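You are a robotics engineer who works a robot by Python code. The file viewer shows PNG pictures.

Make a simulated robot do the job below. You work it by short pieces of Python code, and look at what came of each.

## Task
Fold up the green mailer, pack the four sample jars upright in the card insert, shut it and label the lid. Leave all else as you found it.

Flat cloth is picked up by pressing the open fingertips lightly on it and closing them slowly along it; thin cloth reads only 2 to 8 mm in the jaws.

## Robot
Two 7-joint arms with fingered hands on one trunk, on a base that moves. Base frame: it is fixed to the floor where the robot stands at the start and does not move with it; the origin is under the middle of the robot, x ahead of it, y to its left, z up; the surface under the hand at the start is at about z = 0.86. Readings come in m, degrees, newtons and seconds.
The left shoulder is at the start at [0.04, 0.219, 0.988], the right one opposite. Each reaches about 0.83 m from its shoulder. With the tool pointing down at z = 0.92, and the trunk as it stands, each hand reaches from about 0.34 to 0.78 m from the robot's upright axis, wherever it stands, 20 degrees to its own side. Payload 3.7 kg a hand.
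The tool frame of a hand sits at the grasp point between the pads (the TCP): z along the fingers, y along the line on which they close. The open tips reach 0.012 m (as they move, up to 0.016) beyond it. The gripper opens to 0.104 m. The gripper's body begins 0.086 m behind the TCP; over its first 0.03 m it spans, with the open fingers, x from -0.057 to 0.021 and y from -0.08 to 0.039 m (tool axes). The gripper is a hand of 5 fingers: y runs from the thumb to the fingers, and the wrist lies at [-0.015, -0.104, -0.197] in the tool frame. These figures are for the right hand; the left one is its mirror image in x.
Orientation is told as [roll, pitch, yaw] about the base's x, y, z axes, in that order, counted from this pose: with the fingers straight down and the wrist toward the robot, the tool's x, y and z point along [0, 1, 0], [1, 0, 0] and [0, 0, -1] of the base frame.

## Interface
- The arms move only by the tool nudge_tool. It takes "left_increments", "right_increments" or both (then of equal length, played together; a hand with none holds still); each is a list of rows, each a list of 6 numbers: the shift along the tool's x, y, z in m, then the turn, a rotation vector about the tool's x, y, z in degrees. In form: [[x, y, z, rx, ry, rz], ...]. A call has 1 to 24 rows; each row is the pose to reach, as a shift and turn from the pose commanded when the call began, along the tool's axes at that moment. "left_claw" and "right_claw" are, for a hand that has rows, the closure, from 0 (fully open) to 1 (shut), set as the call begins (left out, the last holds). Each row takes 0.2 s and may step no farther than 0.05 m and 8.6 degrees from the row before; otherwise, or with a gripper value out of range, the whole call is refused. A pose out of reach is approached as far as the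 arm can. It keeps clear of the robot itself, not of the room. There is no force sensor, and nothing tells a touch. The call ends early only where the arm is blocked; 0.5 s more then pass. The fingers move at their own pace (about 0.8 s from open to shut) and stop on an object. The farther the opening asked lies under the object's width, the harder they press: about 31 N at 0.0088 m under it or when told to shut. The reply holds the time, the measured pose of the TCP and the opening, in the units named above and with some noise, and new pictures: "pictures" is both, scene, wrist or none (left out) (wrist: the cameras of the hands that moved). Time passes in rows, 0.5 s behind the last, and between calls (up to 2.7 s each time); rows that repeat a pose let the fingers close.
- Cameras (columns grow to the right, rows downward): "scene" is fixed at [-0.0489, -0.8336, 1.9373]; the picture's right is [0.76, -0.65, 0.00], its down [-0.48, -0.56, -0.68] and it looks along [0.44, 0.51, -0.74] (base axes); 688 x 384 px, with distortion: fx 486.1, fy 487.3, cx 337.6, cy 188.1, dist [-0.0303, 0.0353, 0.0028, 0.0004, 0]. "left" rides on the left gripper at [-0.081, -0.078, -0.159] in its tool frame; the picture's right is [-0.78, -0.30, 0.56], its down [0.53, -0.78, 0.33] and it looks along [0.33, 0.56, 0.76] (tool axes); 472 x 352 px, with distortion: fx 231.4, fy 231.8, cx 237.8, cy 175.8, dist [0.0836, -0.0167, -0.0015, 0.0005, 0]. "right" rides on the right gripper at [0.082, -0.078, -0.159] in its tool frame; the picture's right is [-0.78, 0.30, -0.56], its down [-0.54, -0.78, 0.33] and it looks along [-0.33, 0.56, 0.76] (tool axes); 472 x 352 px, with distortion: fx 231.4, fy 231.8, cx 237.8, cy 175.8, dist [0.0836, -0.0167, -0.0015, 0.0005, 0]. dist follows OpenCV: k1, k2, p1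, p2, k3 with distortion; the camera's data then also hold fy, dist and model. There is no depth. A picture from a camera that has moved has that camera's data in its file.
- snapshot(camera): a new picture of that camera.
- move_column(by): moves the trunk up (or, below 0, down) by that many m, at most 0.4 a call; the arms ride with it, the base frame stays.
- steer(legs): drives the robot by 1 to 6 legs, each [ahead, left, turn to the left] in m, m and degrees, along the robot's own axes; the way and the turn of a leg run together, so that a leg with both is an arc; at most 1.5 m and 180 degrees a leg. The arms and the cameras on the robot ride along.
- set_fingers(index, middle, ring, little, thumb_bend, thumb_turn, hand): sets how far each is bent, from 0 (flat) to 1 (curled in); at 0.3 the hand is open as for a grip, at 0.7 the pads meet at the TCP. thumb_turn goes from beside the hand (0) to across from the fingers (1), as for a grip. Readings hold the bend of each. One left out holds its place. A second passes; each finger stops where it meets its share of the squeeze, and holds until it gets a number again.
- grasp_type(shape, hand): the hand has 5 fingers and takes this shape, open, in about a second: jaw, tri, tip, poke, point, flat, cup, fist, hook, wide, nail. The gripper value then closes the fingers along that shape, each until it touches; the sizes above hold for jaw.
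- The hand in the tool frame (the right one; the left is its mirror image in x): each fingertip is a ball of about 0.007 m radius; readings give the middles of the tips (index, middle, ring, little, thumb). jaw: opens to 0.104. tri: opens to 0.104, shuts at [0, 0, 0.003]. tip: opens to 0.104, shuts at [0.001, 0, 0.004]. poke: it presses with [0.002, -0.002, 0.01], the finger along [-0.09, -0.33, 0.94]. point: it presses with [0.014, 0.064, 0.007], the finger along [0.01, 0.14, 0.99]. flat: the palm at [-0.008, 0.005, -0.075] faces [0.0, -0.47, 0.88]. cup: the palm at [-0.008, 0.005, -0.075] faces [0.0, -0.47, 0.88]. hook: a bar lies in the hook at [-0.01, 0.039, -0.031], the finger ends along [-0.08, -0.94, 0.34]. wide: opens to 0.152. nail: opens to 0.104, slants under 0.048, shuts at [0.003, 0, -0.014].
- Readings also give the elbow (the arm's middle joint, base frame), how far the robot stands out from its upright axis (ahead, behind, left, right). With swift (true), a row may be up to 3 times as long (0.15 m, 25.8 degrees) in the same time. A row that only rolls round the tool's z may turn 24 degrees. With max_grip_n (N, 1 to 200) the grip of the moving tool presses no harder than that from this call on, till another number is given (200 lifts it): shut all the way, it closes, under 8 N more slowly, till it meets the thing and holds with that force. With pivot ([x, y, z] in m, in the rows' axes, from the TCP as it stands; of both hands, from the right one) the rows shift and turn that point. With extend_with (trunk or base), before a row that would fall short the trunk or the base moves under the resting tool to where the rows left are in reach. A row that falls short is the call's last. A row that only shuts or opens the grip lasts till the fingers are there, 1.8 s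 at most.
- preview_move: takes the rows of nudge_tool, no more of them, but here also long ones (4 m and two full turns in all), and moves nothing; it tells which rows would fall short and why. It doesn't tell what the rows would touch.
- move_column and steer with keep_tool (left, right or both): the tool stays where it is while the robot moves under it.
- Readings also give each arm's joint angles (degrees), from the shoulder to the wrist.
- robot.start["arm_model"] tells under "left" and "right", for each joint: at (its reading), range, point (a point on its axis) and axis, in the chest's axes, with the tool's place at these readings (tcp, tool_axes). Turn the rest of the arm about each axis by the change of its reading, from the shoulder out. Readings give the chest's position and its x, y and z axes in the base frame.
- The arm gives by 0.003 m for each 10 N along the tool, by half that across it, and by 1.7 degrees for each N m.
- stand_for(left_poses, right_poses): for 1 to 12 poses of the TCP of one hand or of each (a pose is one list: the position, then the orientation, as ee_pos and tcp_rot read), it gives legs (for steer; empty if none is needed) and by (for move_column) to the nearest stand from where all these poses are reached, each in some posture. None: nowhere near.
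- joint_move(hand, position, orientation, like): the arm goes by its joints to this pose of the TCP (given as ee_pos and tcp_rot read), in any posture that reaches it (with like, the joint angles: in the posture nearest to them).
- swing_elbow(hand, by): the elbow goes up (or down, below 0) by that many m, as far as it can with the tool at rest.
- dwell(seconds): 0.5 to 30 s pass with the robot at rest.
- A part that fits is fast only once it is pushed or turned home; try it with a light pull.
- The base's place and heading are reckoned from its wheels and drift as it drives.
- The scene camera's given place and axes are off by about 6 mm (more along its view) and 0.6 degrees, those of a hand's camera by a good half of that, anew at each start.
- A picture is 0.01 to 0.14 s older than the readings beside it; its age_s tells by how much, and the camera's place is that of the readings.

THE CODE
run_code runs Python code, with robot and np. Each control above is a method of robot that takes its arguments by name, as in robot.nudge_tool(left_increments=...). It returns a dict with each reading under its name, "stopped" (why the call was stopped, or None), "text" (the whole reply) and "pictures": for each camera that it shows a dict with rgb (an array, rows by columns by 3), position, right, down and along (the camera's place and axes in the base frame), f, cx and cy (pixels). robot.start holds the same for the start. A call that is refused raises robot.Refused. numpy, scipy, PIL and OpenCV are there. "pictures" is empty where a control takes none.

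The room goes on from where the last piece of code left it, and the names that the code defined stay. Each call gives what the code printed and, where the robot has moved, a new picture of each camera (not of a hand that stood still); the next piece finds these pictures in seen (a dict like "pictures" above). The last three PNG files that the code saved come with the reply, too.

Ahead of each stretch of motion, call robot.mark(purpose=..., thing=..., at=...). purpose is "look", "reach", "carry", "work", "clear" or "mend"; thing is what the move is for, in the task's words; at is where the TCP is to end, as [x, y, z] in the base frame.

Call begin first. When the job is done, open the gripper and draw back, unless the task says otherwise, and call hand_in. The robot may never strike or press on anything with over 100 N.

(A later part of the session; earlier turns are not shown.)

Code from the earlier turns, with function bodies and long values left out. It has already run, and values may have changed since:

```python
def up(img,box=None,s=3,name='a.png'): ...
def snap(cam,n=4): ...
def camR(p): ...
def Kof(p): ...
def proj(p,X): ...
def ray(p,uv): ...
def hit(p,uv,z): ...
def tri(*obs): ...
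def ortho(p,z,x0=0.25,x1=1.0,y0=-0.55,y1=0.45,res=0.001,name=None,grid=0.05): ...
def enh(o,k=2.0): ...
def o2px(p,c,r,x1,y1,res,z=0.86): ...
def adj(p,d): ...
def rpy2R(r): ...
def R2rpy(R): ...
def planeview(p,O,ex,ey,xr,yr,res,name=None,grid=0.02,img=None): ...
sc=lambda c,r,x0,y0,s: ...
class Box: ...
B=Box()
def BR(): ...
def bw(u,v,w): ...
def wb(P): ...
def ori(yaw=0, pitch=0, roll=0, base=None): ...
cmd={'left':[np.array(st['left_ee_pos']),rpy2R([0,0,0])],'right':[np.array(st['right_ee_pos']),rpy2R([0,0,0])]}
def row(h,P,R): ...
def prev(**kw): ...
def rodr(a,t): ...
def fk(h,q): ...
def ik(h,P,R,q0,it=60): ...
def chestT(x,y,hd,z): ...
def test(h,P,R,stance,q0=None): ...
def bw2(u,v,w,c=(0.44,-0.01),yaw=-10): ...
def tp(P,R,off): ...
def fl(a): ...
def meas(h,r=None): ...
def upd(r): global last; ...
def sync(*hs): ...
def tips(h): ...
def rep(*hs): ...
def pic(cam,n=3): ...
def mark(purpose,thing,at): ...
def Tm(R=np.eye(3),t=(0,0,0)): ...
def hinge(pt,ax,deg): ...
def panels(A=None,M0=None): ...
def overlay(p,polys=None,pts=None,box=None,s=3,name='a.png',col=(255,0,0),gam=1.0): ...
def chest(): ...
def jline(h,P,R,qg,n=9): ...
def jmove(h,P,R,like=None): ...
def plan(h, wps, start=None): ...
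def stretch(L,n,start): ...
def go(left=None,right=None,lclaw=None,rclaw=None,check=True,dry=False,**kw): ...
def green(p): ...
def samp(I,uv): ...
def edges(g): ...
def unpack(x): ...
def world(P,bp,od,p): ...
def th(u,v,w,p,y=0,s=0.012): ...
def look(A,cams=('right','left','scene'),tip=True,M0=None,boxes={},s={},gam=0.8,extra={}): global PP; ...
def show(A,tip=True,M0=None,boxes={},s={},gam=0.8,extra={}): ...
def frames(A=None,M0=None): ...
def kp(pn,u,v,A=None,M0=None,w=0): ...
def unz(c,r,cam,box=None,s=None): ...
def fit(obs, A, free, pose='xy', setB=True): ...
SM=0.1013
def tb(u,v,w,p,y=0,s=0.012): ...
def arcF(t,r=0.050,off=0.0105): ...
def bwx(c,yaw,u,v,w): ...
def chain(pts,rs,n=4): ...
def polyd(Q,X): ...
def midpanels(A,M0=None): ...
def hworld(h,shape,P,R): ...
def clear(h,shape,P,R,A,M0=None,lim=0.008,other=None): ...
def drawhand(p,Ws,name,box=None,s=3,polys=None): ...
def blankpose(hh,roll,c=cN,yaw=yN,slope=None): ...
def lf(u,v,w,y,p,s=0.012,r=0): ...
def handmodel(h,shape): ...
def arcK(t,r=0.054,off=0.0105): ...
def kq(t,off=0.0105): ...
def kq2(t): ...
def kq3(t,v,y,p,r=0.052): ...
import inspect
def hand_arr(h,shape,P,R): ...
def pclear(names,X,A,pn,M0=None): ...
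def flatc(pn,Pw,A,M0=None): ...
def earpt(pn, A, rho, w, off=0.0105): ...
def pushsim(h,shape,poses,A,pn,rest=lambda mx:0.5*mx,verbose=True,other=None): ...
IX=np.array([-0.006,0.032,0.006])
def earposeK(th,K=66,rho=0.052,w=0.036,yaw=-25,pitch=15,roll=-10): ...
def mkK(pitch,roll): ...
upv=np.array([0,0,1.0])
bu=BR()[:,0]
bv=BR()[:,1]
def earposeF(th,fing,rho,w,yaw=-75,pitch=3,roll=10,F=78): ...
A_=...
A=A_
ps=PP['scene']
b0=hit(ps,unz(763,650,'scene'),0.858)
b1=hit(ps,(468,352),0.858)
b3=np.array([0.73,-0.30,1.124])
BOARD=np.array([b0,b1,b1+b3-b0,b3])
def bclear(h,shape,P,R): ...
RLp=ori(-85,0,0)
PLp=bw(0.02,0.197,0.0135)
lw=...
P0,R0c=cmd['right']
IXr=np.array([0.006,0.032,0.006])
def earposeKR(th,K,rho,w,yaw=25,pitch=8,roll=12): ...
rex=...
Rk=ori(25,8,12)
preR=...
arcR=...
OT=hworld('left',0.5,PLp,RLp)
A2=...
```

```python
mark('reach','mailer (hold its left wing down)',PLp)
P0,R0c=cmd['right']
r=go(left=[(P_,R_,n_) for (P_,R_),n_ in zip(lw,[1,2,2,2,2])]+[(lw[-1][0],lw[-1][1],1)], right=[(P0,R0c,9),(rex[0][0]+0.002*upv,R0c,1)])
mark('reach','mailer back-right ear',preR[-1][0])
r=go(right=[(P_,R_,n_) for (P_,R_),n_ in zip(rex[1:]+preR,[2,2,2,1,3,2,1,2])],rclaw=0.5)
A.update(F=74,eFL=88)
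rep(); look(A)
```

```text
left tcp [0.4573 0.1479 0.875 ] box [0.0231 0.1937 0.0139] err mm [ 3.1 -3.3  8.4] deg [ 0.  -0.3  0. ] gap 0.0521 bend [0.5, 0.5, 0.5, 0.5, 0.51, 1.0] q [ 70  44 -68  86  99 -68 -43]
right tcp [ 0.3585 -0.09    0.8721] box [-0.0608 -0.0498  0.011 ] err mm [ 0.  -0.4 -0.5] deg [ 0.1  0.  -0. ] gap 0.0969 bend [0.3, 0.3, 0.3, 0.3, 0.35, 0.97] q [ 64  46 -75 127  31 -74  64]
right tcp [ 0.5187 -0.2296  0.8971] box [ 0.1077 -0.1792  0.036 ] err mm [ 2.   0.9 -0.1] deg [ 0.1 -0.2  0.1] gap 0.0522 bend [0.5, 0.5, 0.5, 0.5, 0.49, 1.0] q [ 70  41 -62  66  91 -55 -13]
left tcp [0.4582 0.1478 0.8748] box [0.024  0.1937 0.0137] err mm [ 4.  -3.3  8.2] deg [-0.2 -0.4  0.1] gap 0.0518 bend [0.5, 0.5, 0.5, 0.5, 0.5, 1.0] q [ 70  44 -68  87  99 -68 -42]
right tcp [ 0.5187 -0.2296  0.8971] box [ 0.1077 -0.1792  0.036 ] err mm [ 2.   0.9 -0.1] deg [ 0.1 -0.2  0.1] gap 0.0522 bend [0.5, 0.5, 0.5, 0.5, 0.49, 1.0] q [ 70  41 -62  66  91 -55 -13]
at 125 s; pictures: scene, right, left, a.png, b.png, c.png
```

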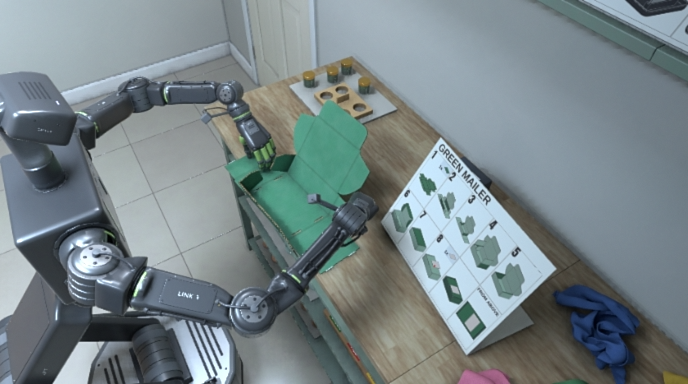

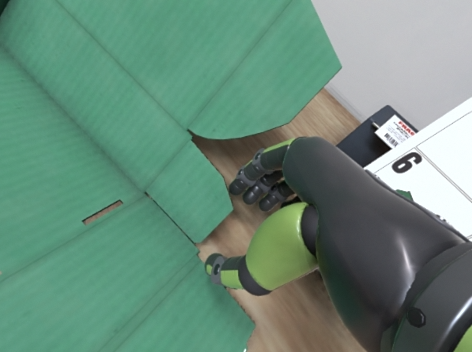

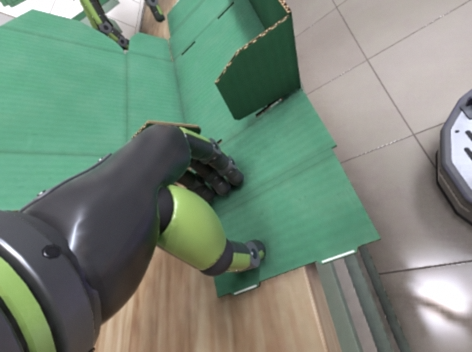

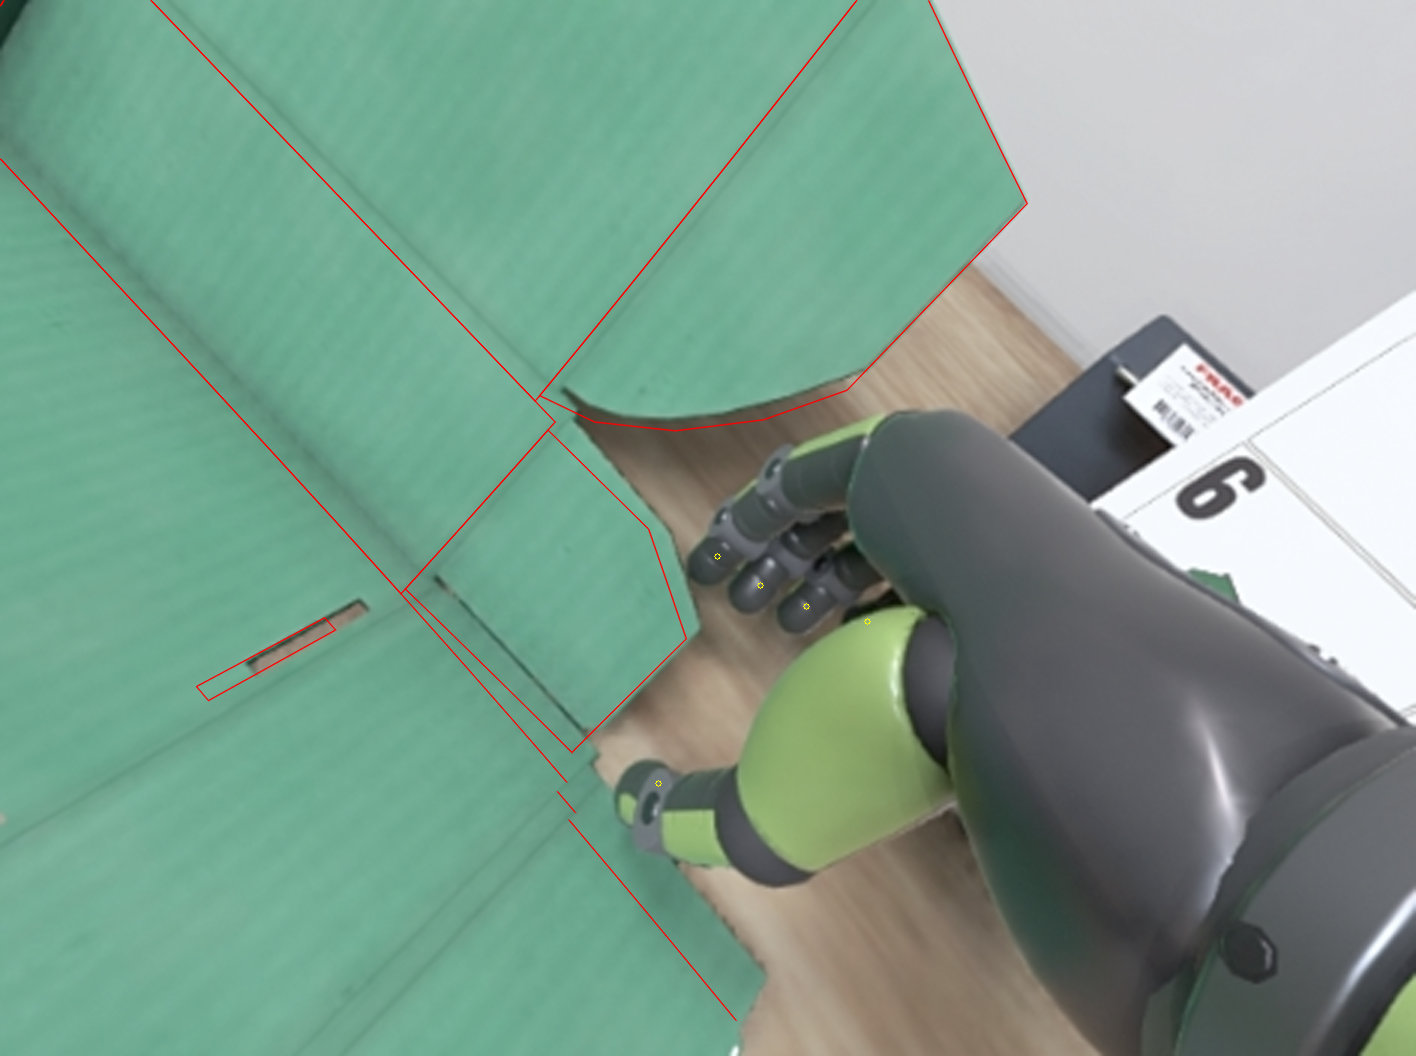

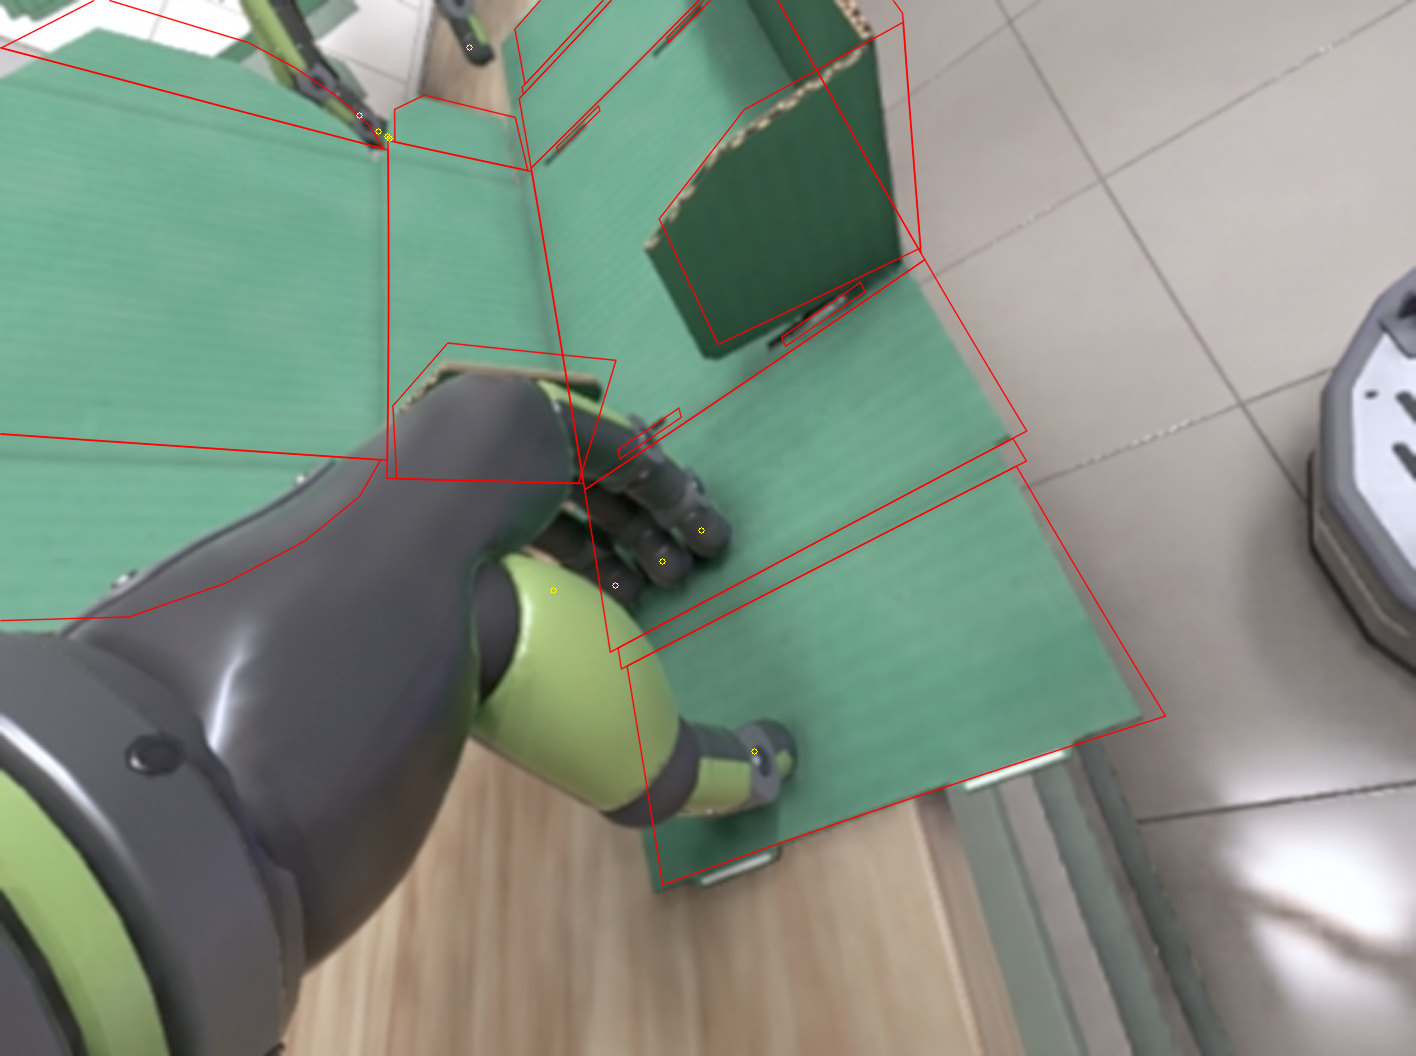

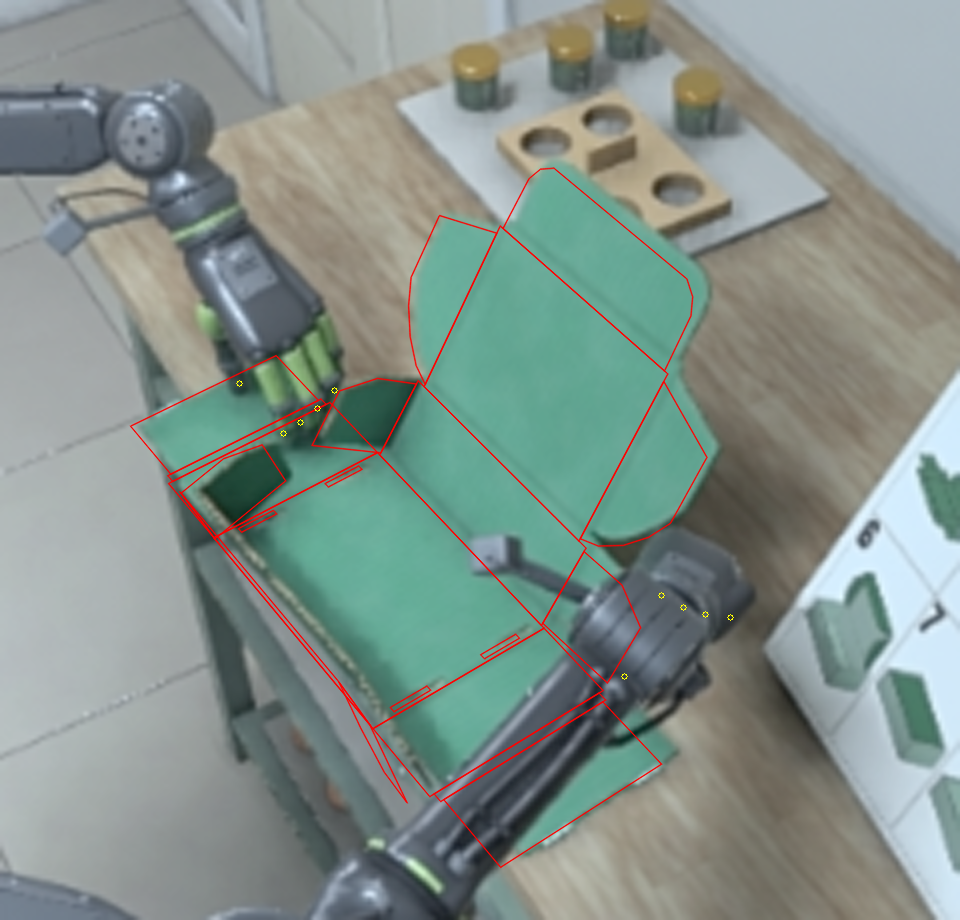

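```python
obs=[('right','base',0.0715,-0.1077,(437,577)),('right','oR',0.0715,-0.1762,(591,740)),('right','iR',0.0655,-0.248,(767,975)),('right','base',0.052,-SM,(364,605)),('right','base',0.023,-SM,(251,667)),
 ('right','eKR',0.1218,-0.1715,(698,630)),('right','fR',0.252,-0.156,(1028,203)),('right','K',0.1395,-0.1046,(573,413)),
 ('left','iL',-0.0655,0.248,(1141,716)),('left','iL',0.0655,0.248,(657,891)),('left','base',-0.0715,0.1077,(903,269)),('left','eFL',-0.1218,0.1715,(651,238)),('left','eFL',-0.0735,0.1715,(709,353)),('left','F',-0.1383,0.1046,(870,38)),('left','fR',0.252,-0.156,(98,29)),
 ('scene','iR',0.0655,-0.248,(677,749)),('scene','fR',0.252,-0.156,(719,445))]
A,M_=fit(obs,A,['F','K','lid','eFL','eKR'],pose='xy'); print(B.c,B.yaw)
show(A)
```

```text
d [ 7.9 -1.4  1.  -0.  -0.  -0. ] {'F': 74.7, 'K': 57.3, 'lid': -4.6, 'eFL': 86.5, 'eKR': 2.4} res [2.  4.6 2.  1.4 1.  1.7 0.9 2.4 1.6 1.7 0.6 3.3 2.2 2.3 2.1 1.4 1.1]
B [ 0.4301 -0.0455  0.8611] -2.53
[ 0.43010996 -0.04546878  0.8611    ] -2.5313006805142804
at 125 s; pictures: a.png, b.png, c.png
```

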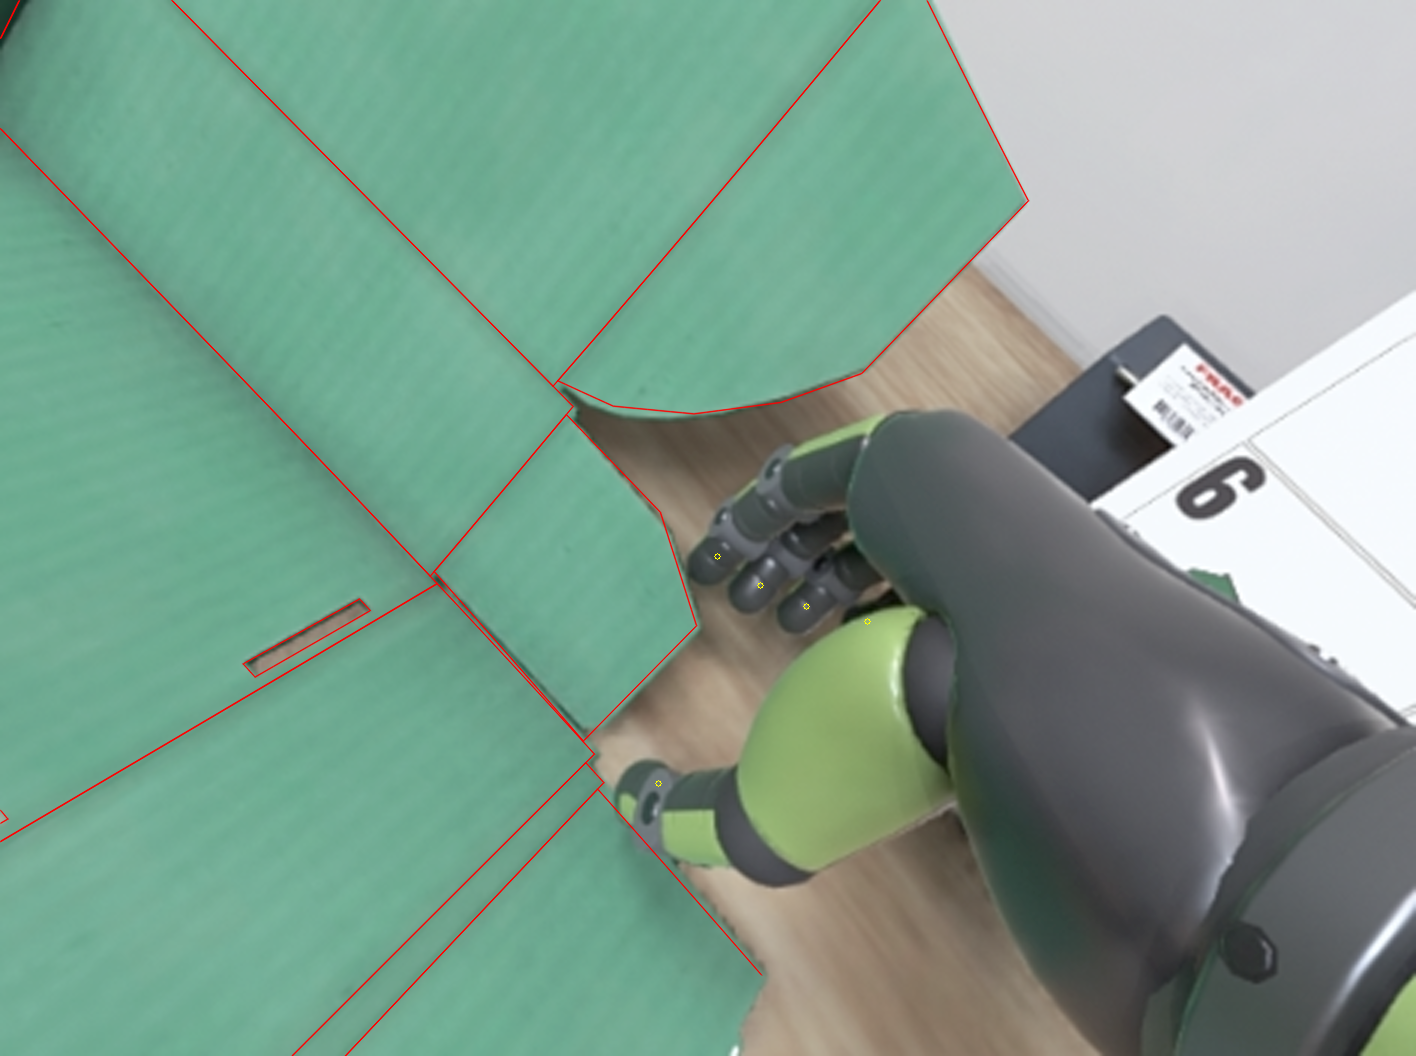

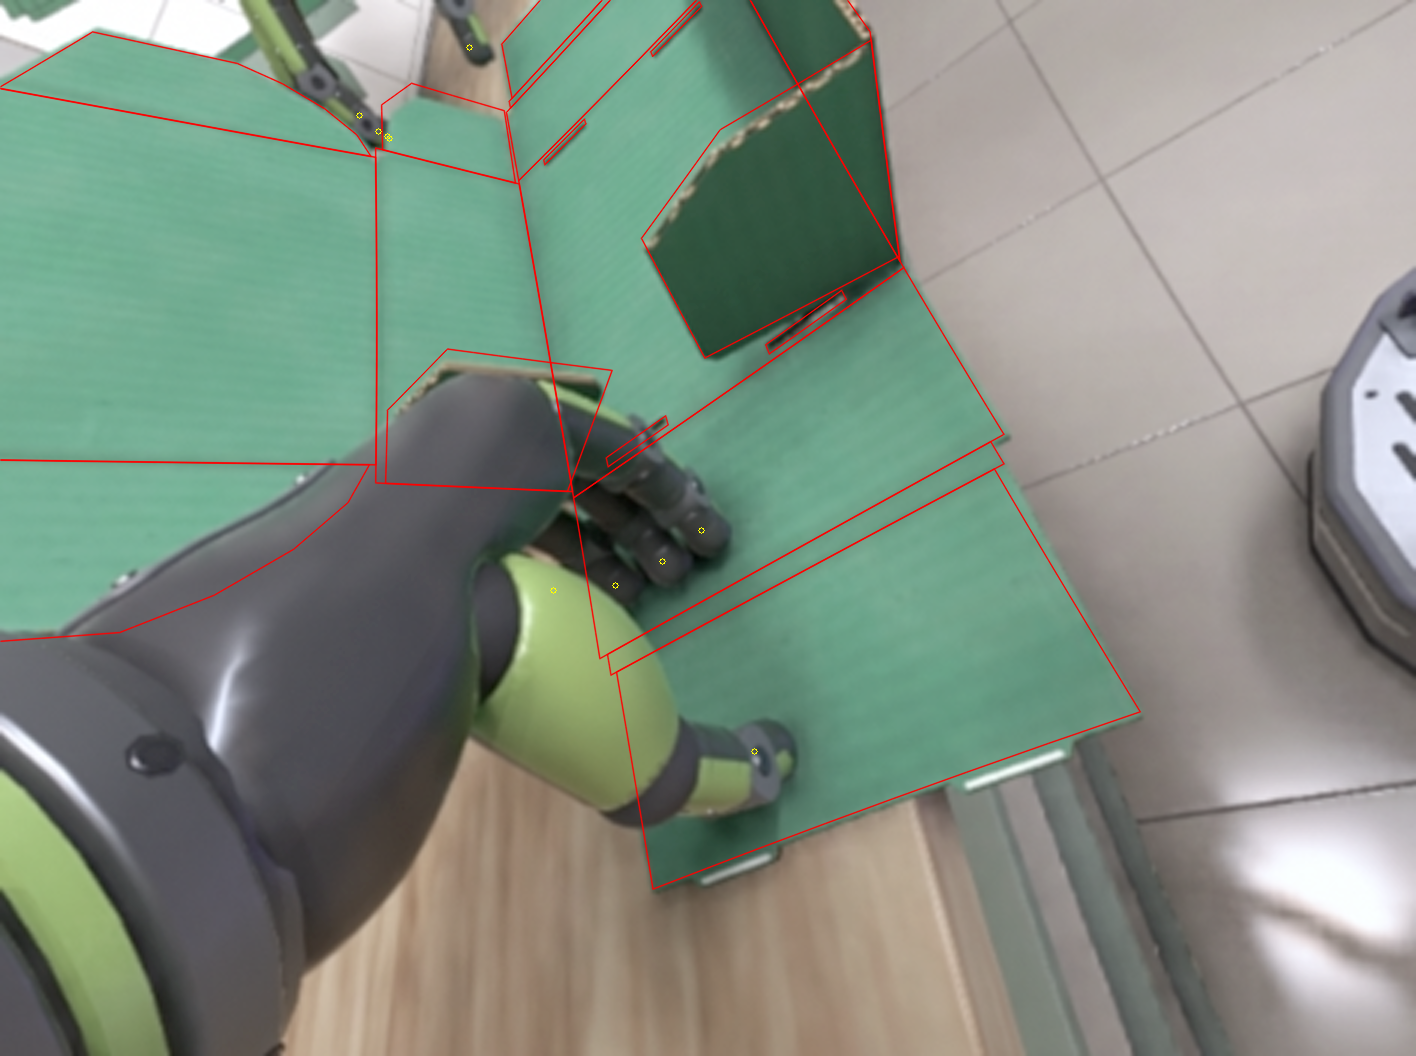

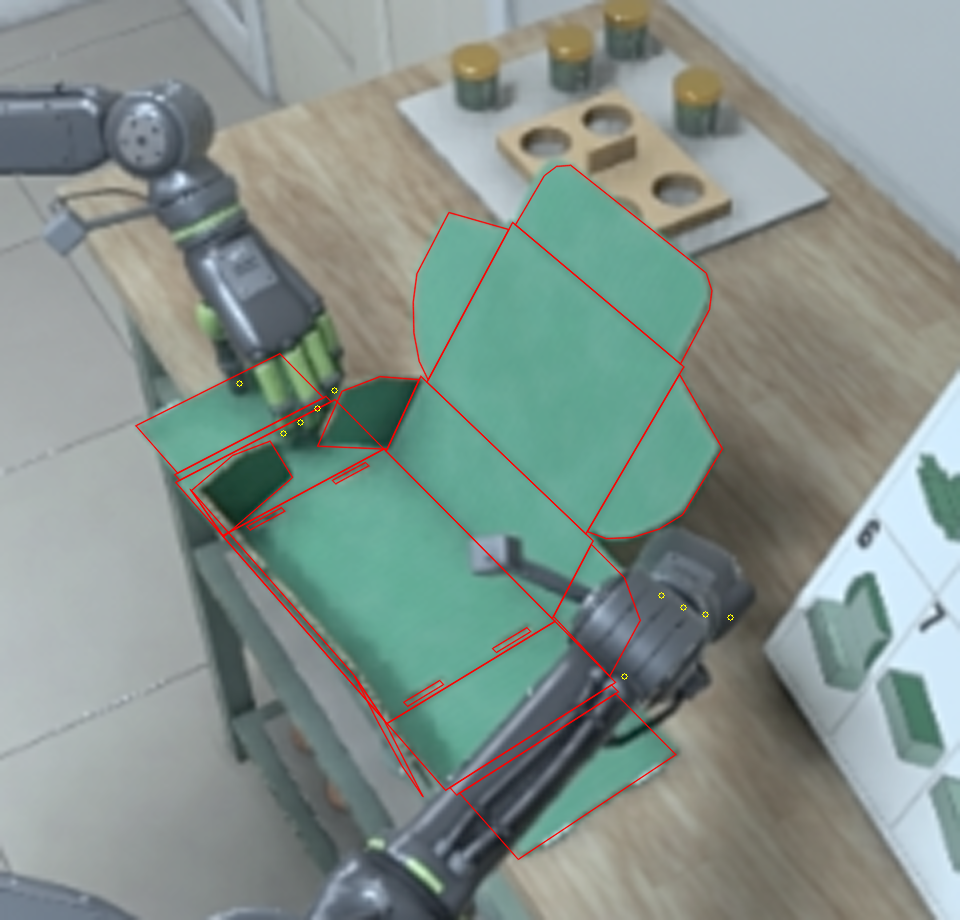

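```python
A.update(K=55,lid=0,eKR=0)
def mkarcR():
    return [earposeKR(t,K_,r_,w_,y_) for t,K_,r_,w_,y_ in [(0,58,0.052,.037,25),(22,62,0.049,.038,25),(45,65,0.046,.04,25),(65,65,0.044,.04,25),(85,64,0.046,.04,25),(105,63,0.048,.039,23),(120,61,0.049,.038,20),(135,59,0.05,.036,17),(147,57,0.05,.035,14)]]
arcR=mkarcR()
print(np.round(wb(cmd['right'][0]),3),np.round(wb(arcR[0][0]),3))
mark('work','mailer back-right ear',arcR[-1][0])
r=go(right=[(P_,R_,2) for (P_,R_) in arcR[:4]]+[(*arcR[4],1)])
A.update(eKR=85,K=64)
rep(); look(A)
```

```text
[ 0.095 -0.181  0.036] [ 0.081 -0.177  0.037]
right tcp [ 0.4377 -0.1864  0.9008] box [ 0.0138 -0.1405  0.0397] err mm [-0.9 -1.3 -0.4] deg [ 0.3 -0.2 -0.5] gap 0.0516 bend [0.51, 0.5, 0.5, 0.5, 0.49, 1.0] q [ 66  53 -64  94  83 -51   7]
left tcp [0.4577 0.1474 0.875 ] box [0.019  0.1939 0.0139] err mm [ 3.5 -3.8  8.4] deg [-0.4 -0.3 -0.3] gap 0.0516 bend [0.51, 0.5, 0.5, 0.5, 0.49, 1.0] q [ 70  44 -68  86 100 -68 -43]
right tcp [ 0.4377 -0.1864  0.9008] box [ 0.0138 -0.1405  0.0397] err mm [-0.9 -1.3 -0.4] deg [ 0.3 -0.2 -0.5] gap 0.0516 bend [0.51, 0.5, 0.5, 0.5, 0.49, 1.0] q [ 66  53 -64  94  83 -51   7]
at 128 s; pictures: scene, right, a.png, b.png, c.png
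```

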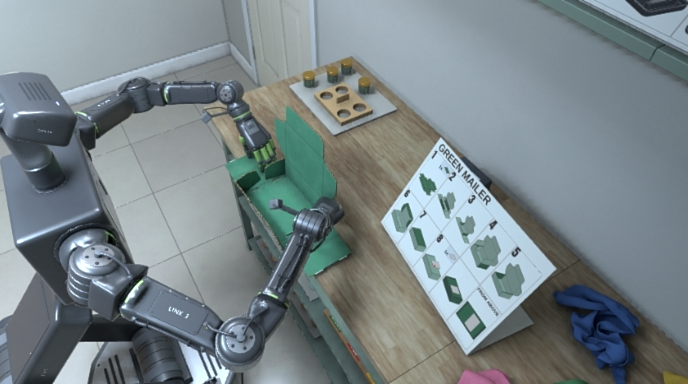

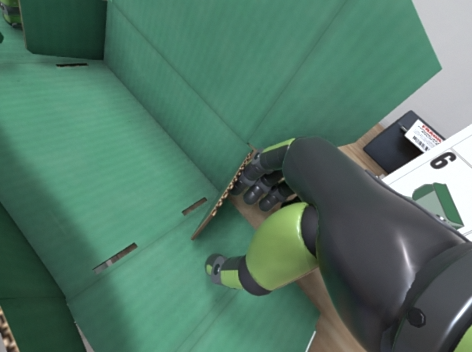

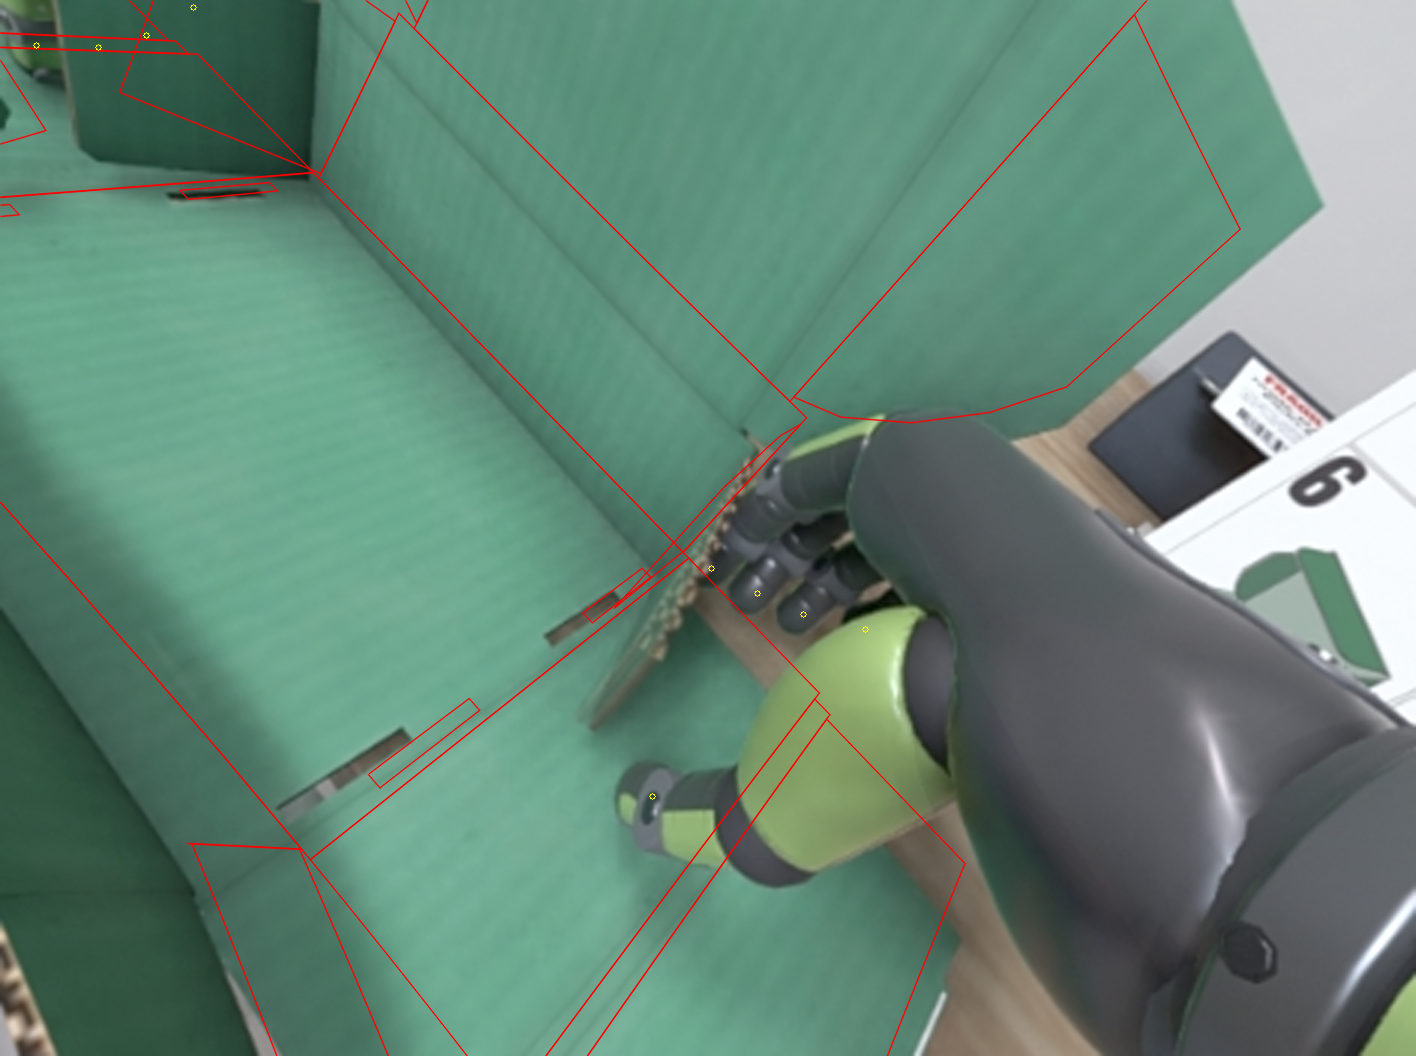

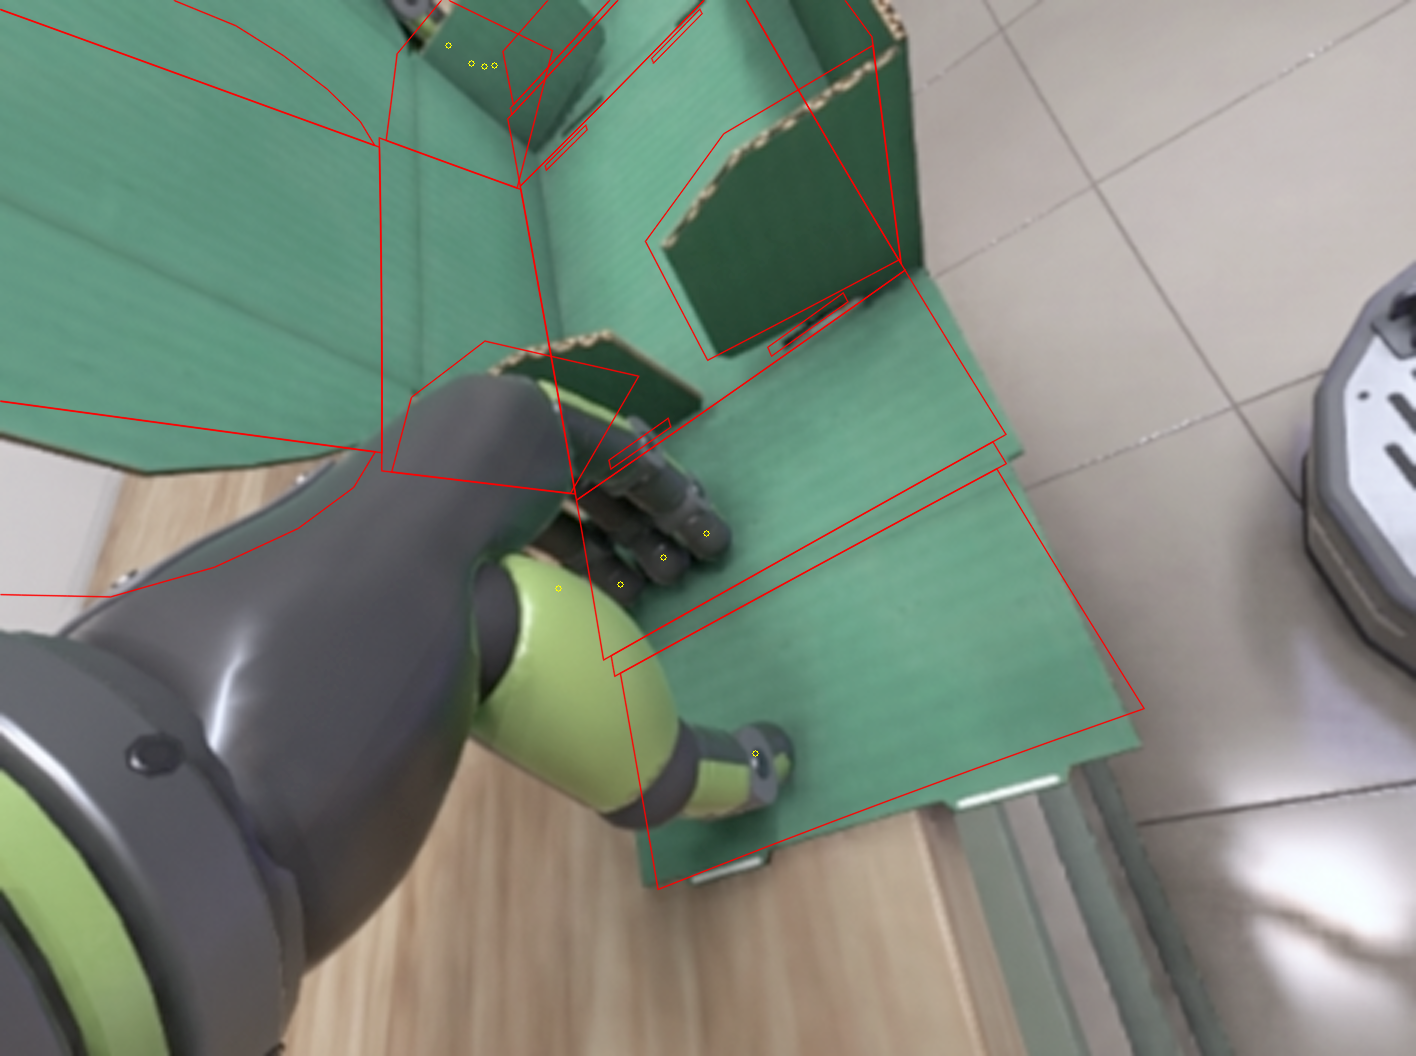

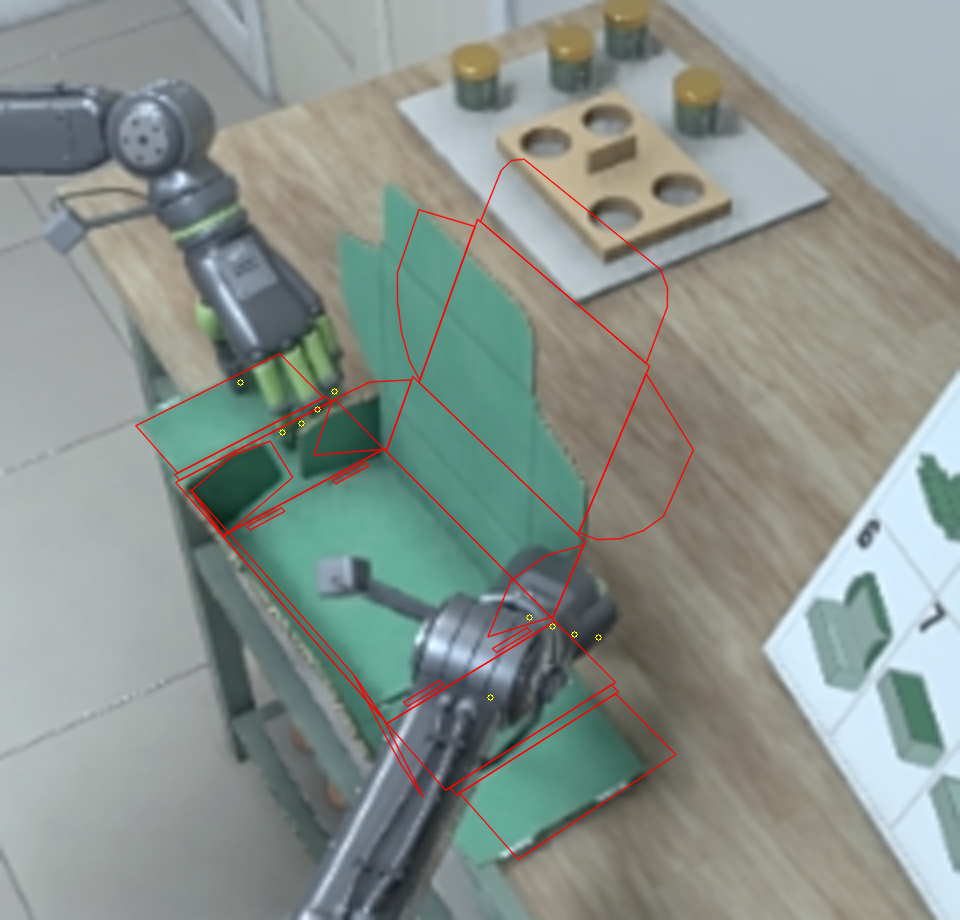

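```python
A.update(K=85,eKR=75,eKL=87)
obs=[('right','base',0.0715,0.1046,(309,180)),('right','base',-0.0715,-0.1077,(204,910)),('right','iR',0.0655,-0.248,(959,945)),('right','base',0.023,-SM,(548,640)),('right','base',-0.023,-SM,(407,733)),('right','base',-0.052,-SM,(281,813)),('right','base',0.023,SM,(168,195)),
 ('right','eKR',0.0735,-0.1715,(582,722)),('right','fR',0.252,-0.156,(1324,205)),('right','K',0.1395,-0.1046,(747,432)),('right','eKL',0.0735,0.1715,(80,158)),
 ('left','iL',-0.0655,0.248,(1141,745)),('left','iL',0.0655,0.248,(644,885)),('left','base',-0.0715,0.1077,(925,272)),('left','eFL',-0.1218,0.1715,(668,238)),('left','eFL',-0.0735,0.1715,(722,354)),('left','F',-0.1383,0.1046,(902,38)),('left','eKL',0.1218,0.1715,(610,331)),('left','base',0.0715,-0.1046,(535,150)),('left','fL',0.1985,0.156,(147,471)),
 ('scene','iR',0.0655,-0.248,(643,775)),('scene','fL',0.252,0.156,(340,234))]
A,M_=fit(obs,A,['F','K','lid','eFL','eKR','eKL'],pose='xy'); print(B.c,B.yaw)
def edge_u(v):
    # u of the bench edge at box v
    p0=bw(0,v,0); d=BR()[:,0]; return (0.398+0.172*p0[1]-p0[0])/(d[0]-0.172*d[1])
print([round(edge_u(v_),4) for v_ in (0.25,0.1,0,-0.1,-0.25)])
print(np.round([wb(t_) for t_ in tips('right')],4)); print(np.round([wb(t_) for t_ in tips('left')],4))
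show(A)
```

```text
d [-11.2   2.8  -3.5   0.   -0.   -0. ] {'F': 74.9, 'K': 85.9, 'lid': -1.1, 'eFL': 86.7, 'eKR': 66.6, 'eKL': 83.9} res [ 0.8  2.5  7.4  1.5  0.6  1.9  0.4  4.5 10.3  8.5  0.2  0.6  0.7  0.7
  2.5  1.1  0.8  0.4  5.5  1.7  0.7  1.6]
B [ 0.419  -0.0426  0.8611] -6.01
[ 0.41895871 -0.04263612  0.8611    ] -6.011694247666801
[np.float64(-0.0116), np.float64(-0.0214), np.float64(-0.0279), np.float64(-0.0345), np.float64(-0.0443)]
[[ 0.0591 -0.1199  0.041 ]
 [ 0.0682 -0.1342  0.0387]
 [ 0.0767 -0.1483  0.0389]
 [ 0.085  -0.1643  0.0461]
 [ 0.0037 -0.1558  0.0319]]
[[0.0167 0.16   0.0105]
 [0.0334 0.1605 0.0109]
 [0.0496 0.1639 0.0143]
 [0.065  0.1621 0.0262]
 [0.0163 0.2275 0.0109]]
at 128 s; pictures: a.png, b.png, c.png
```

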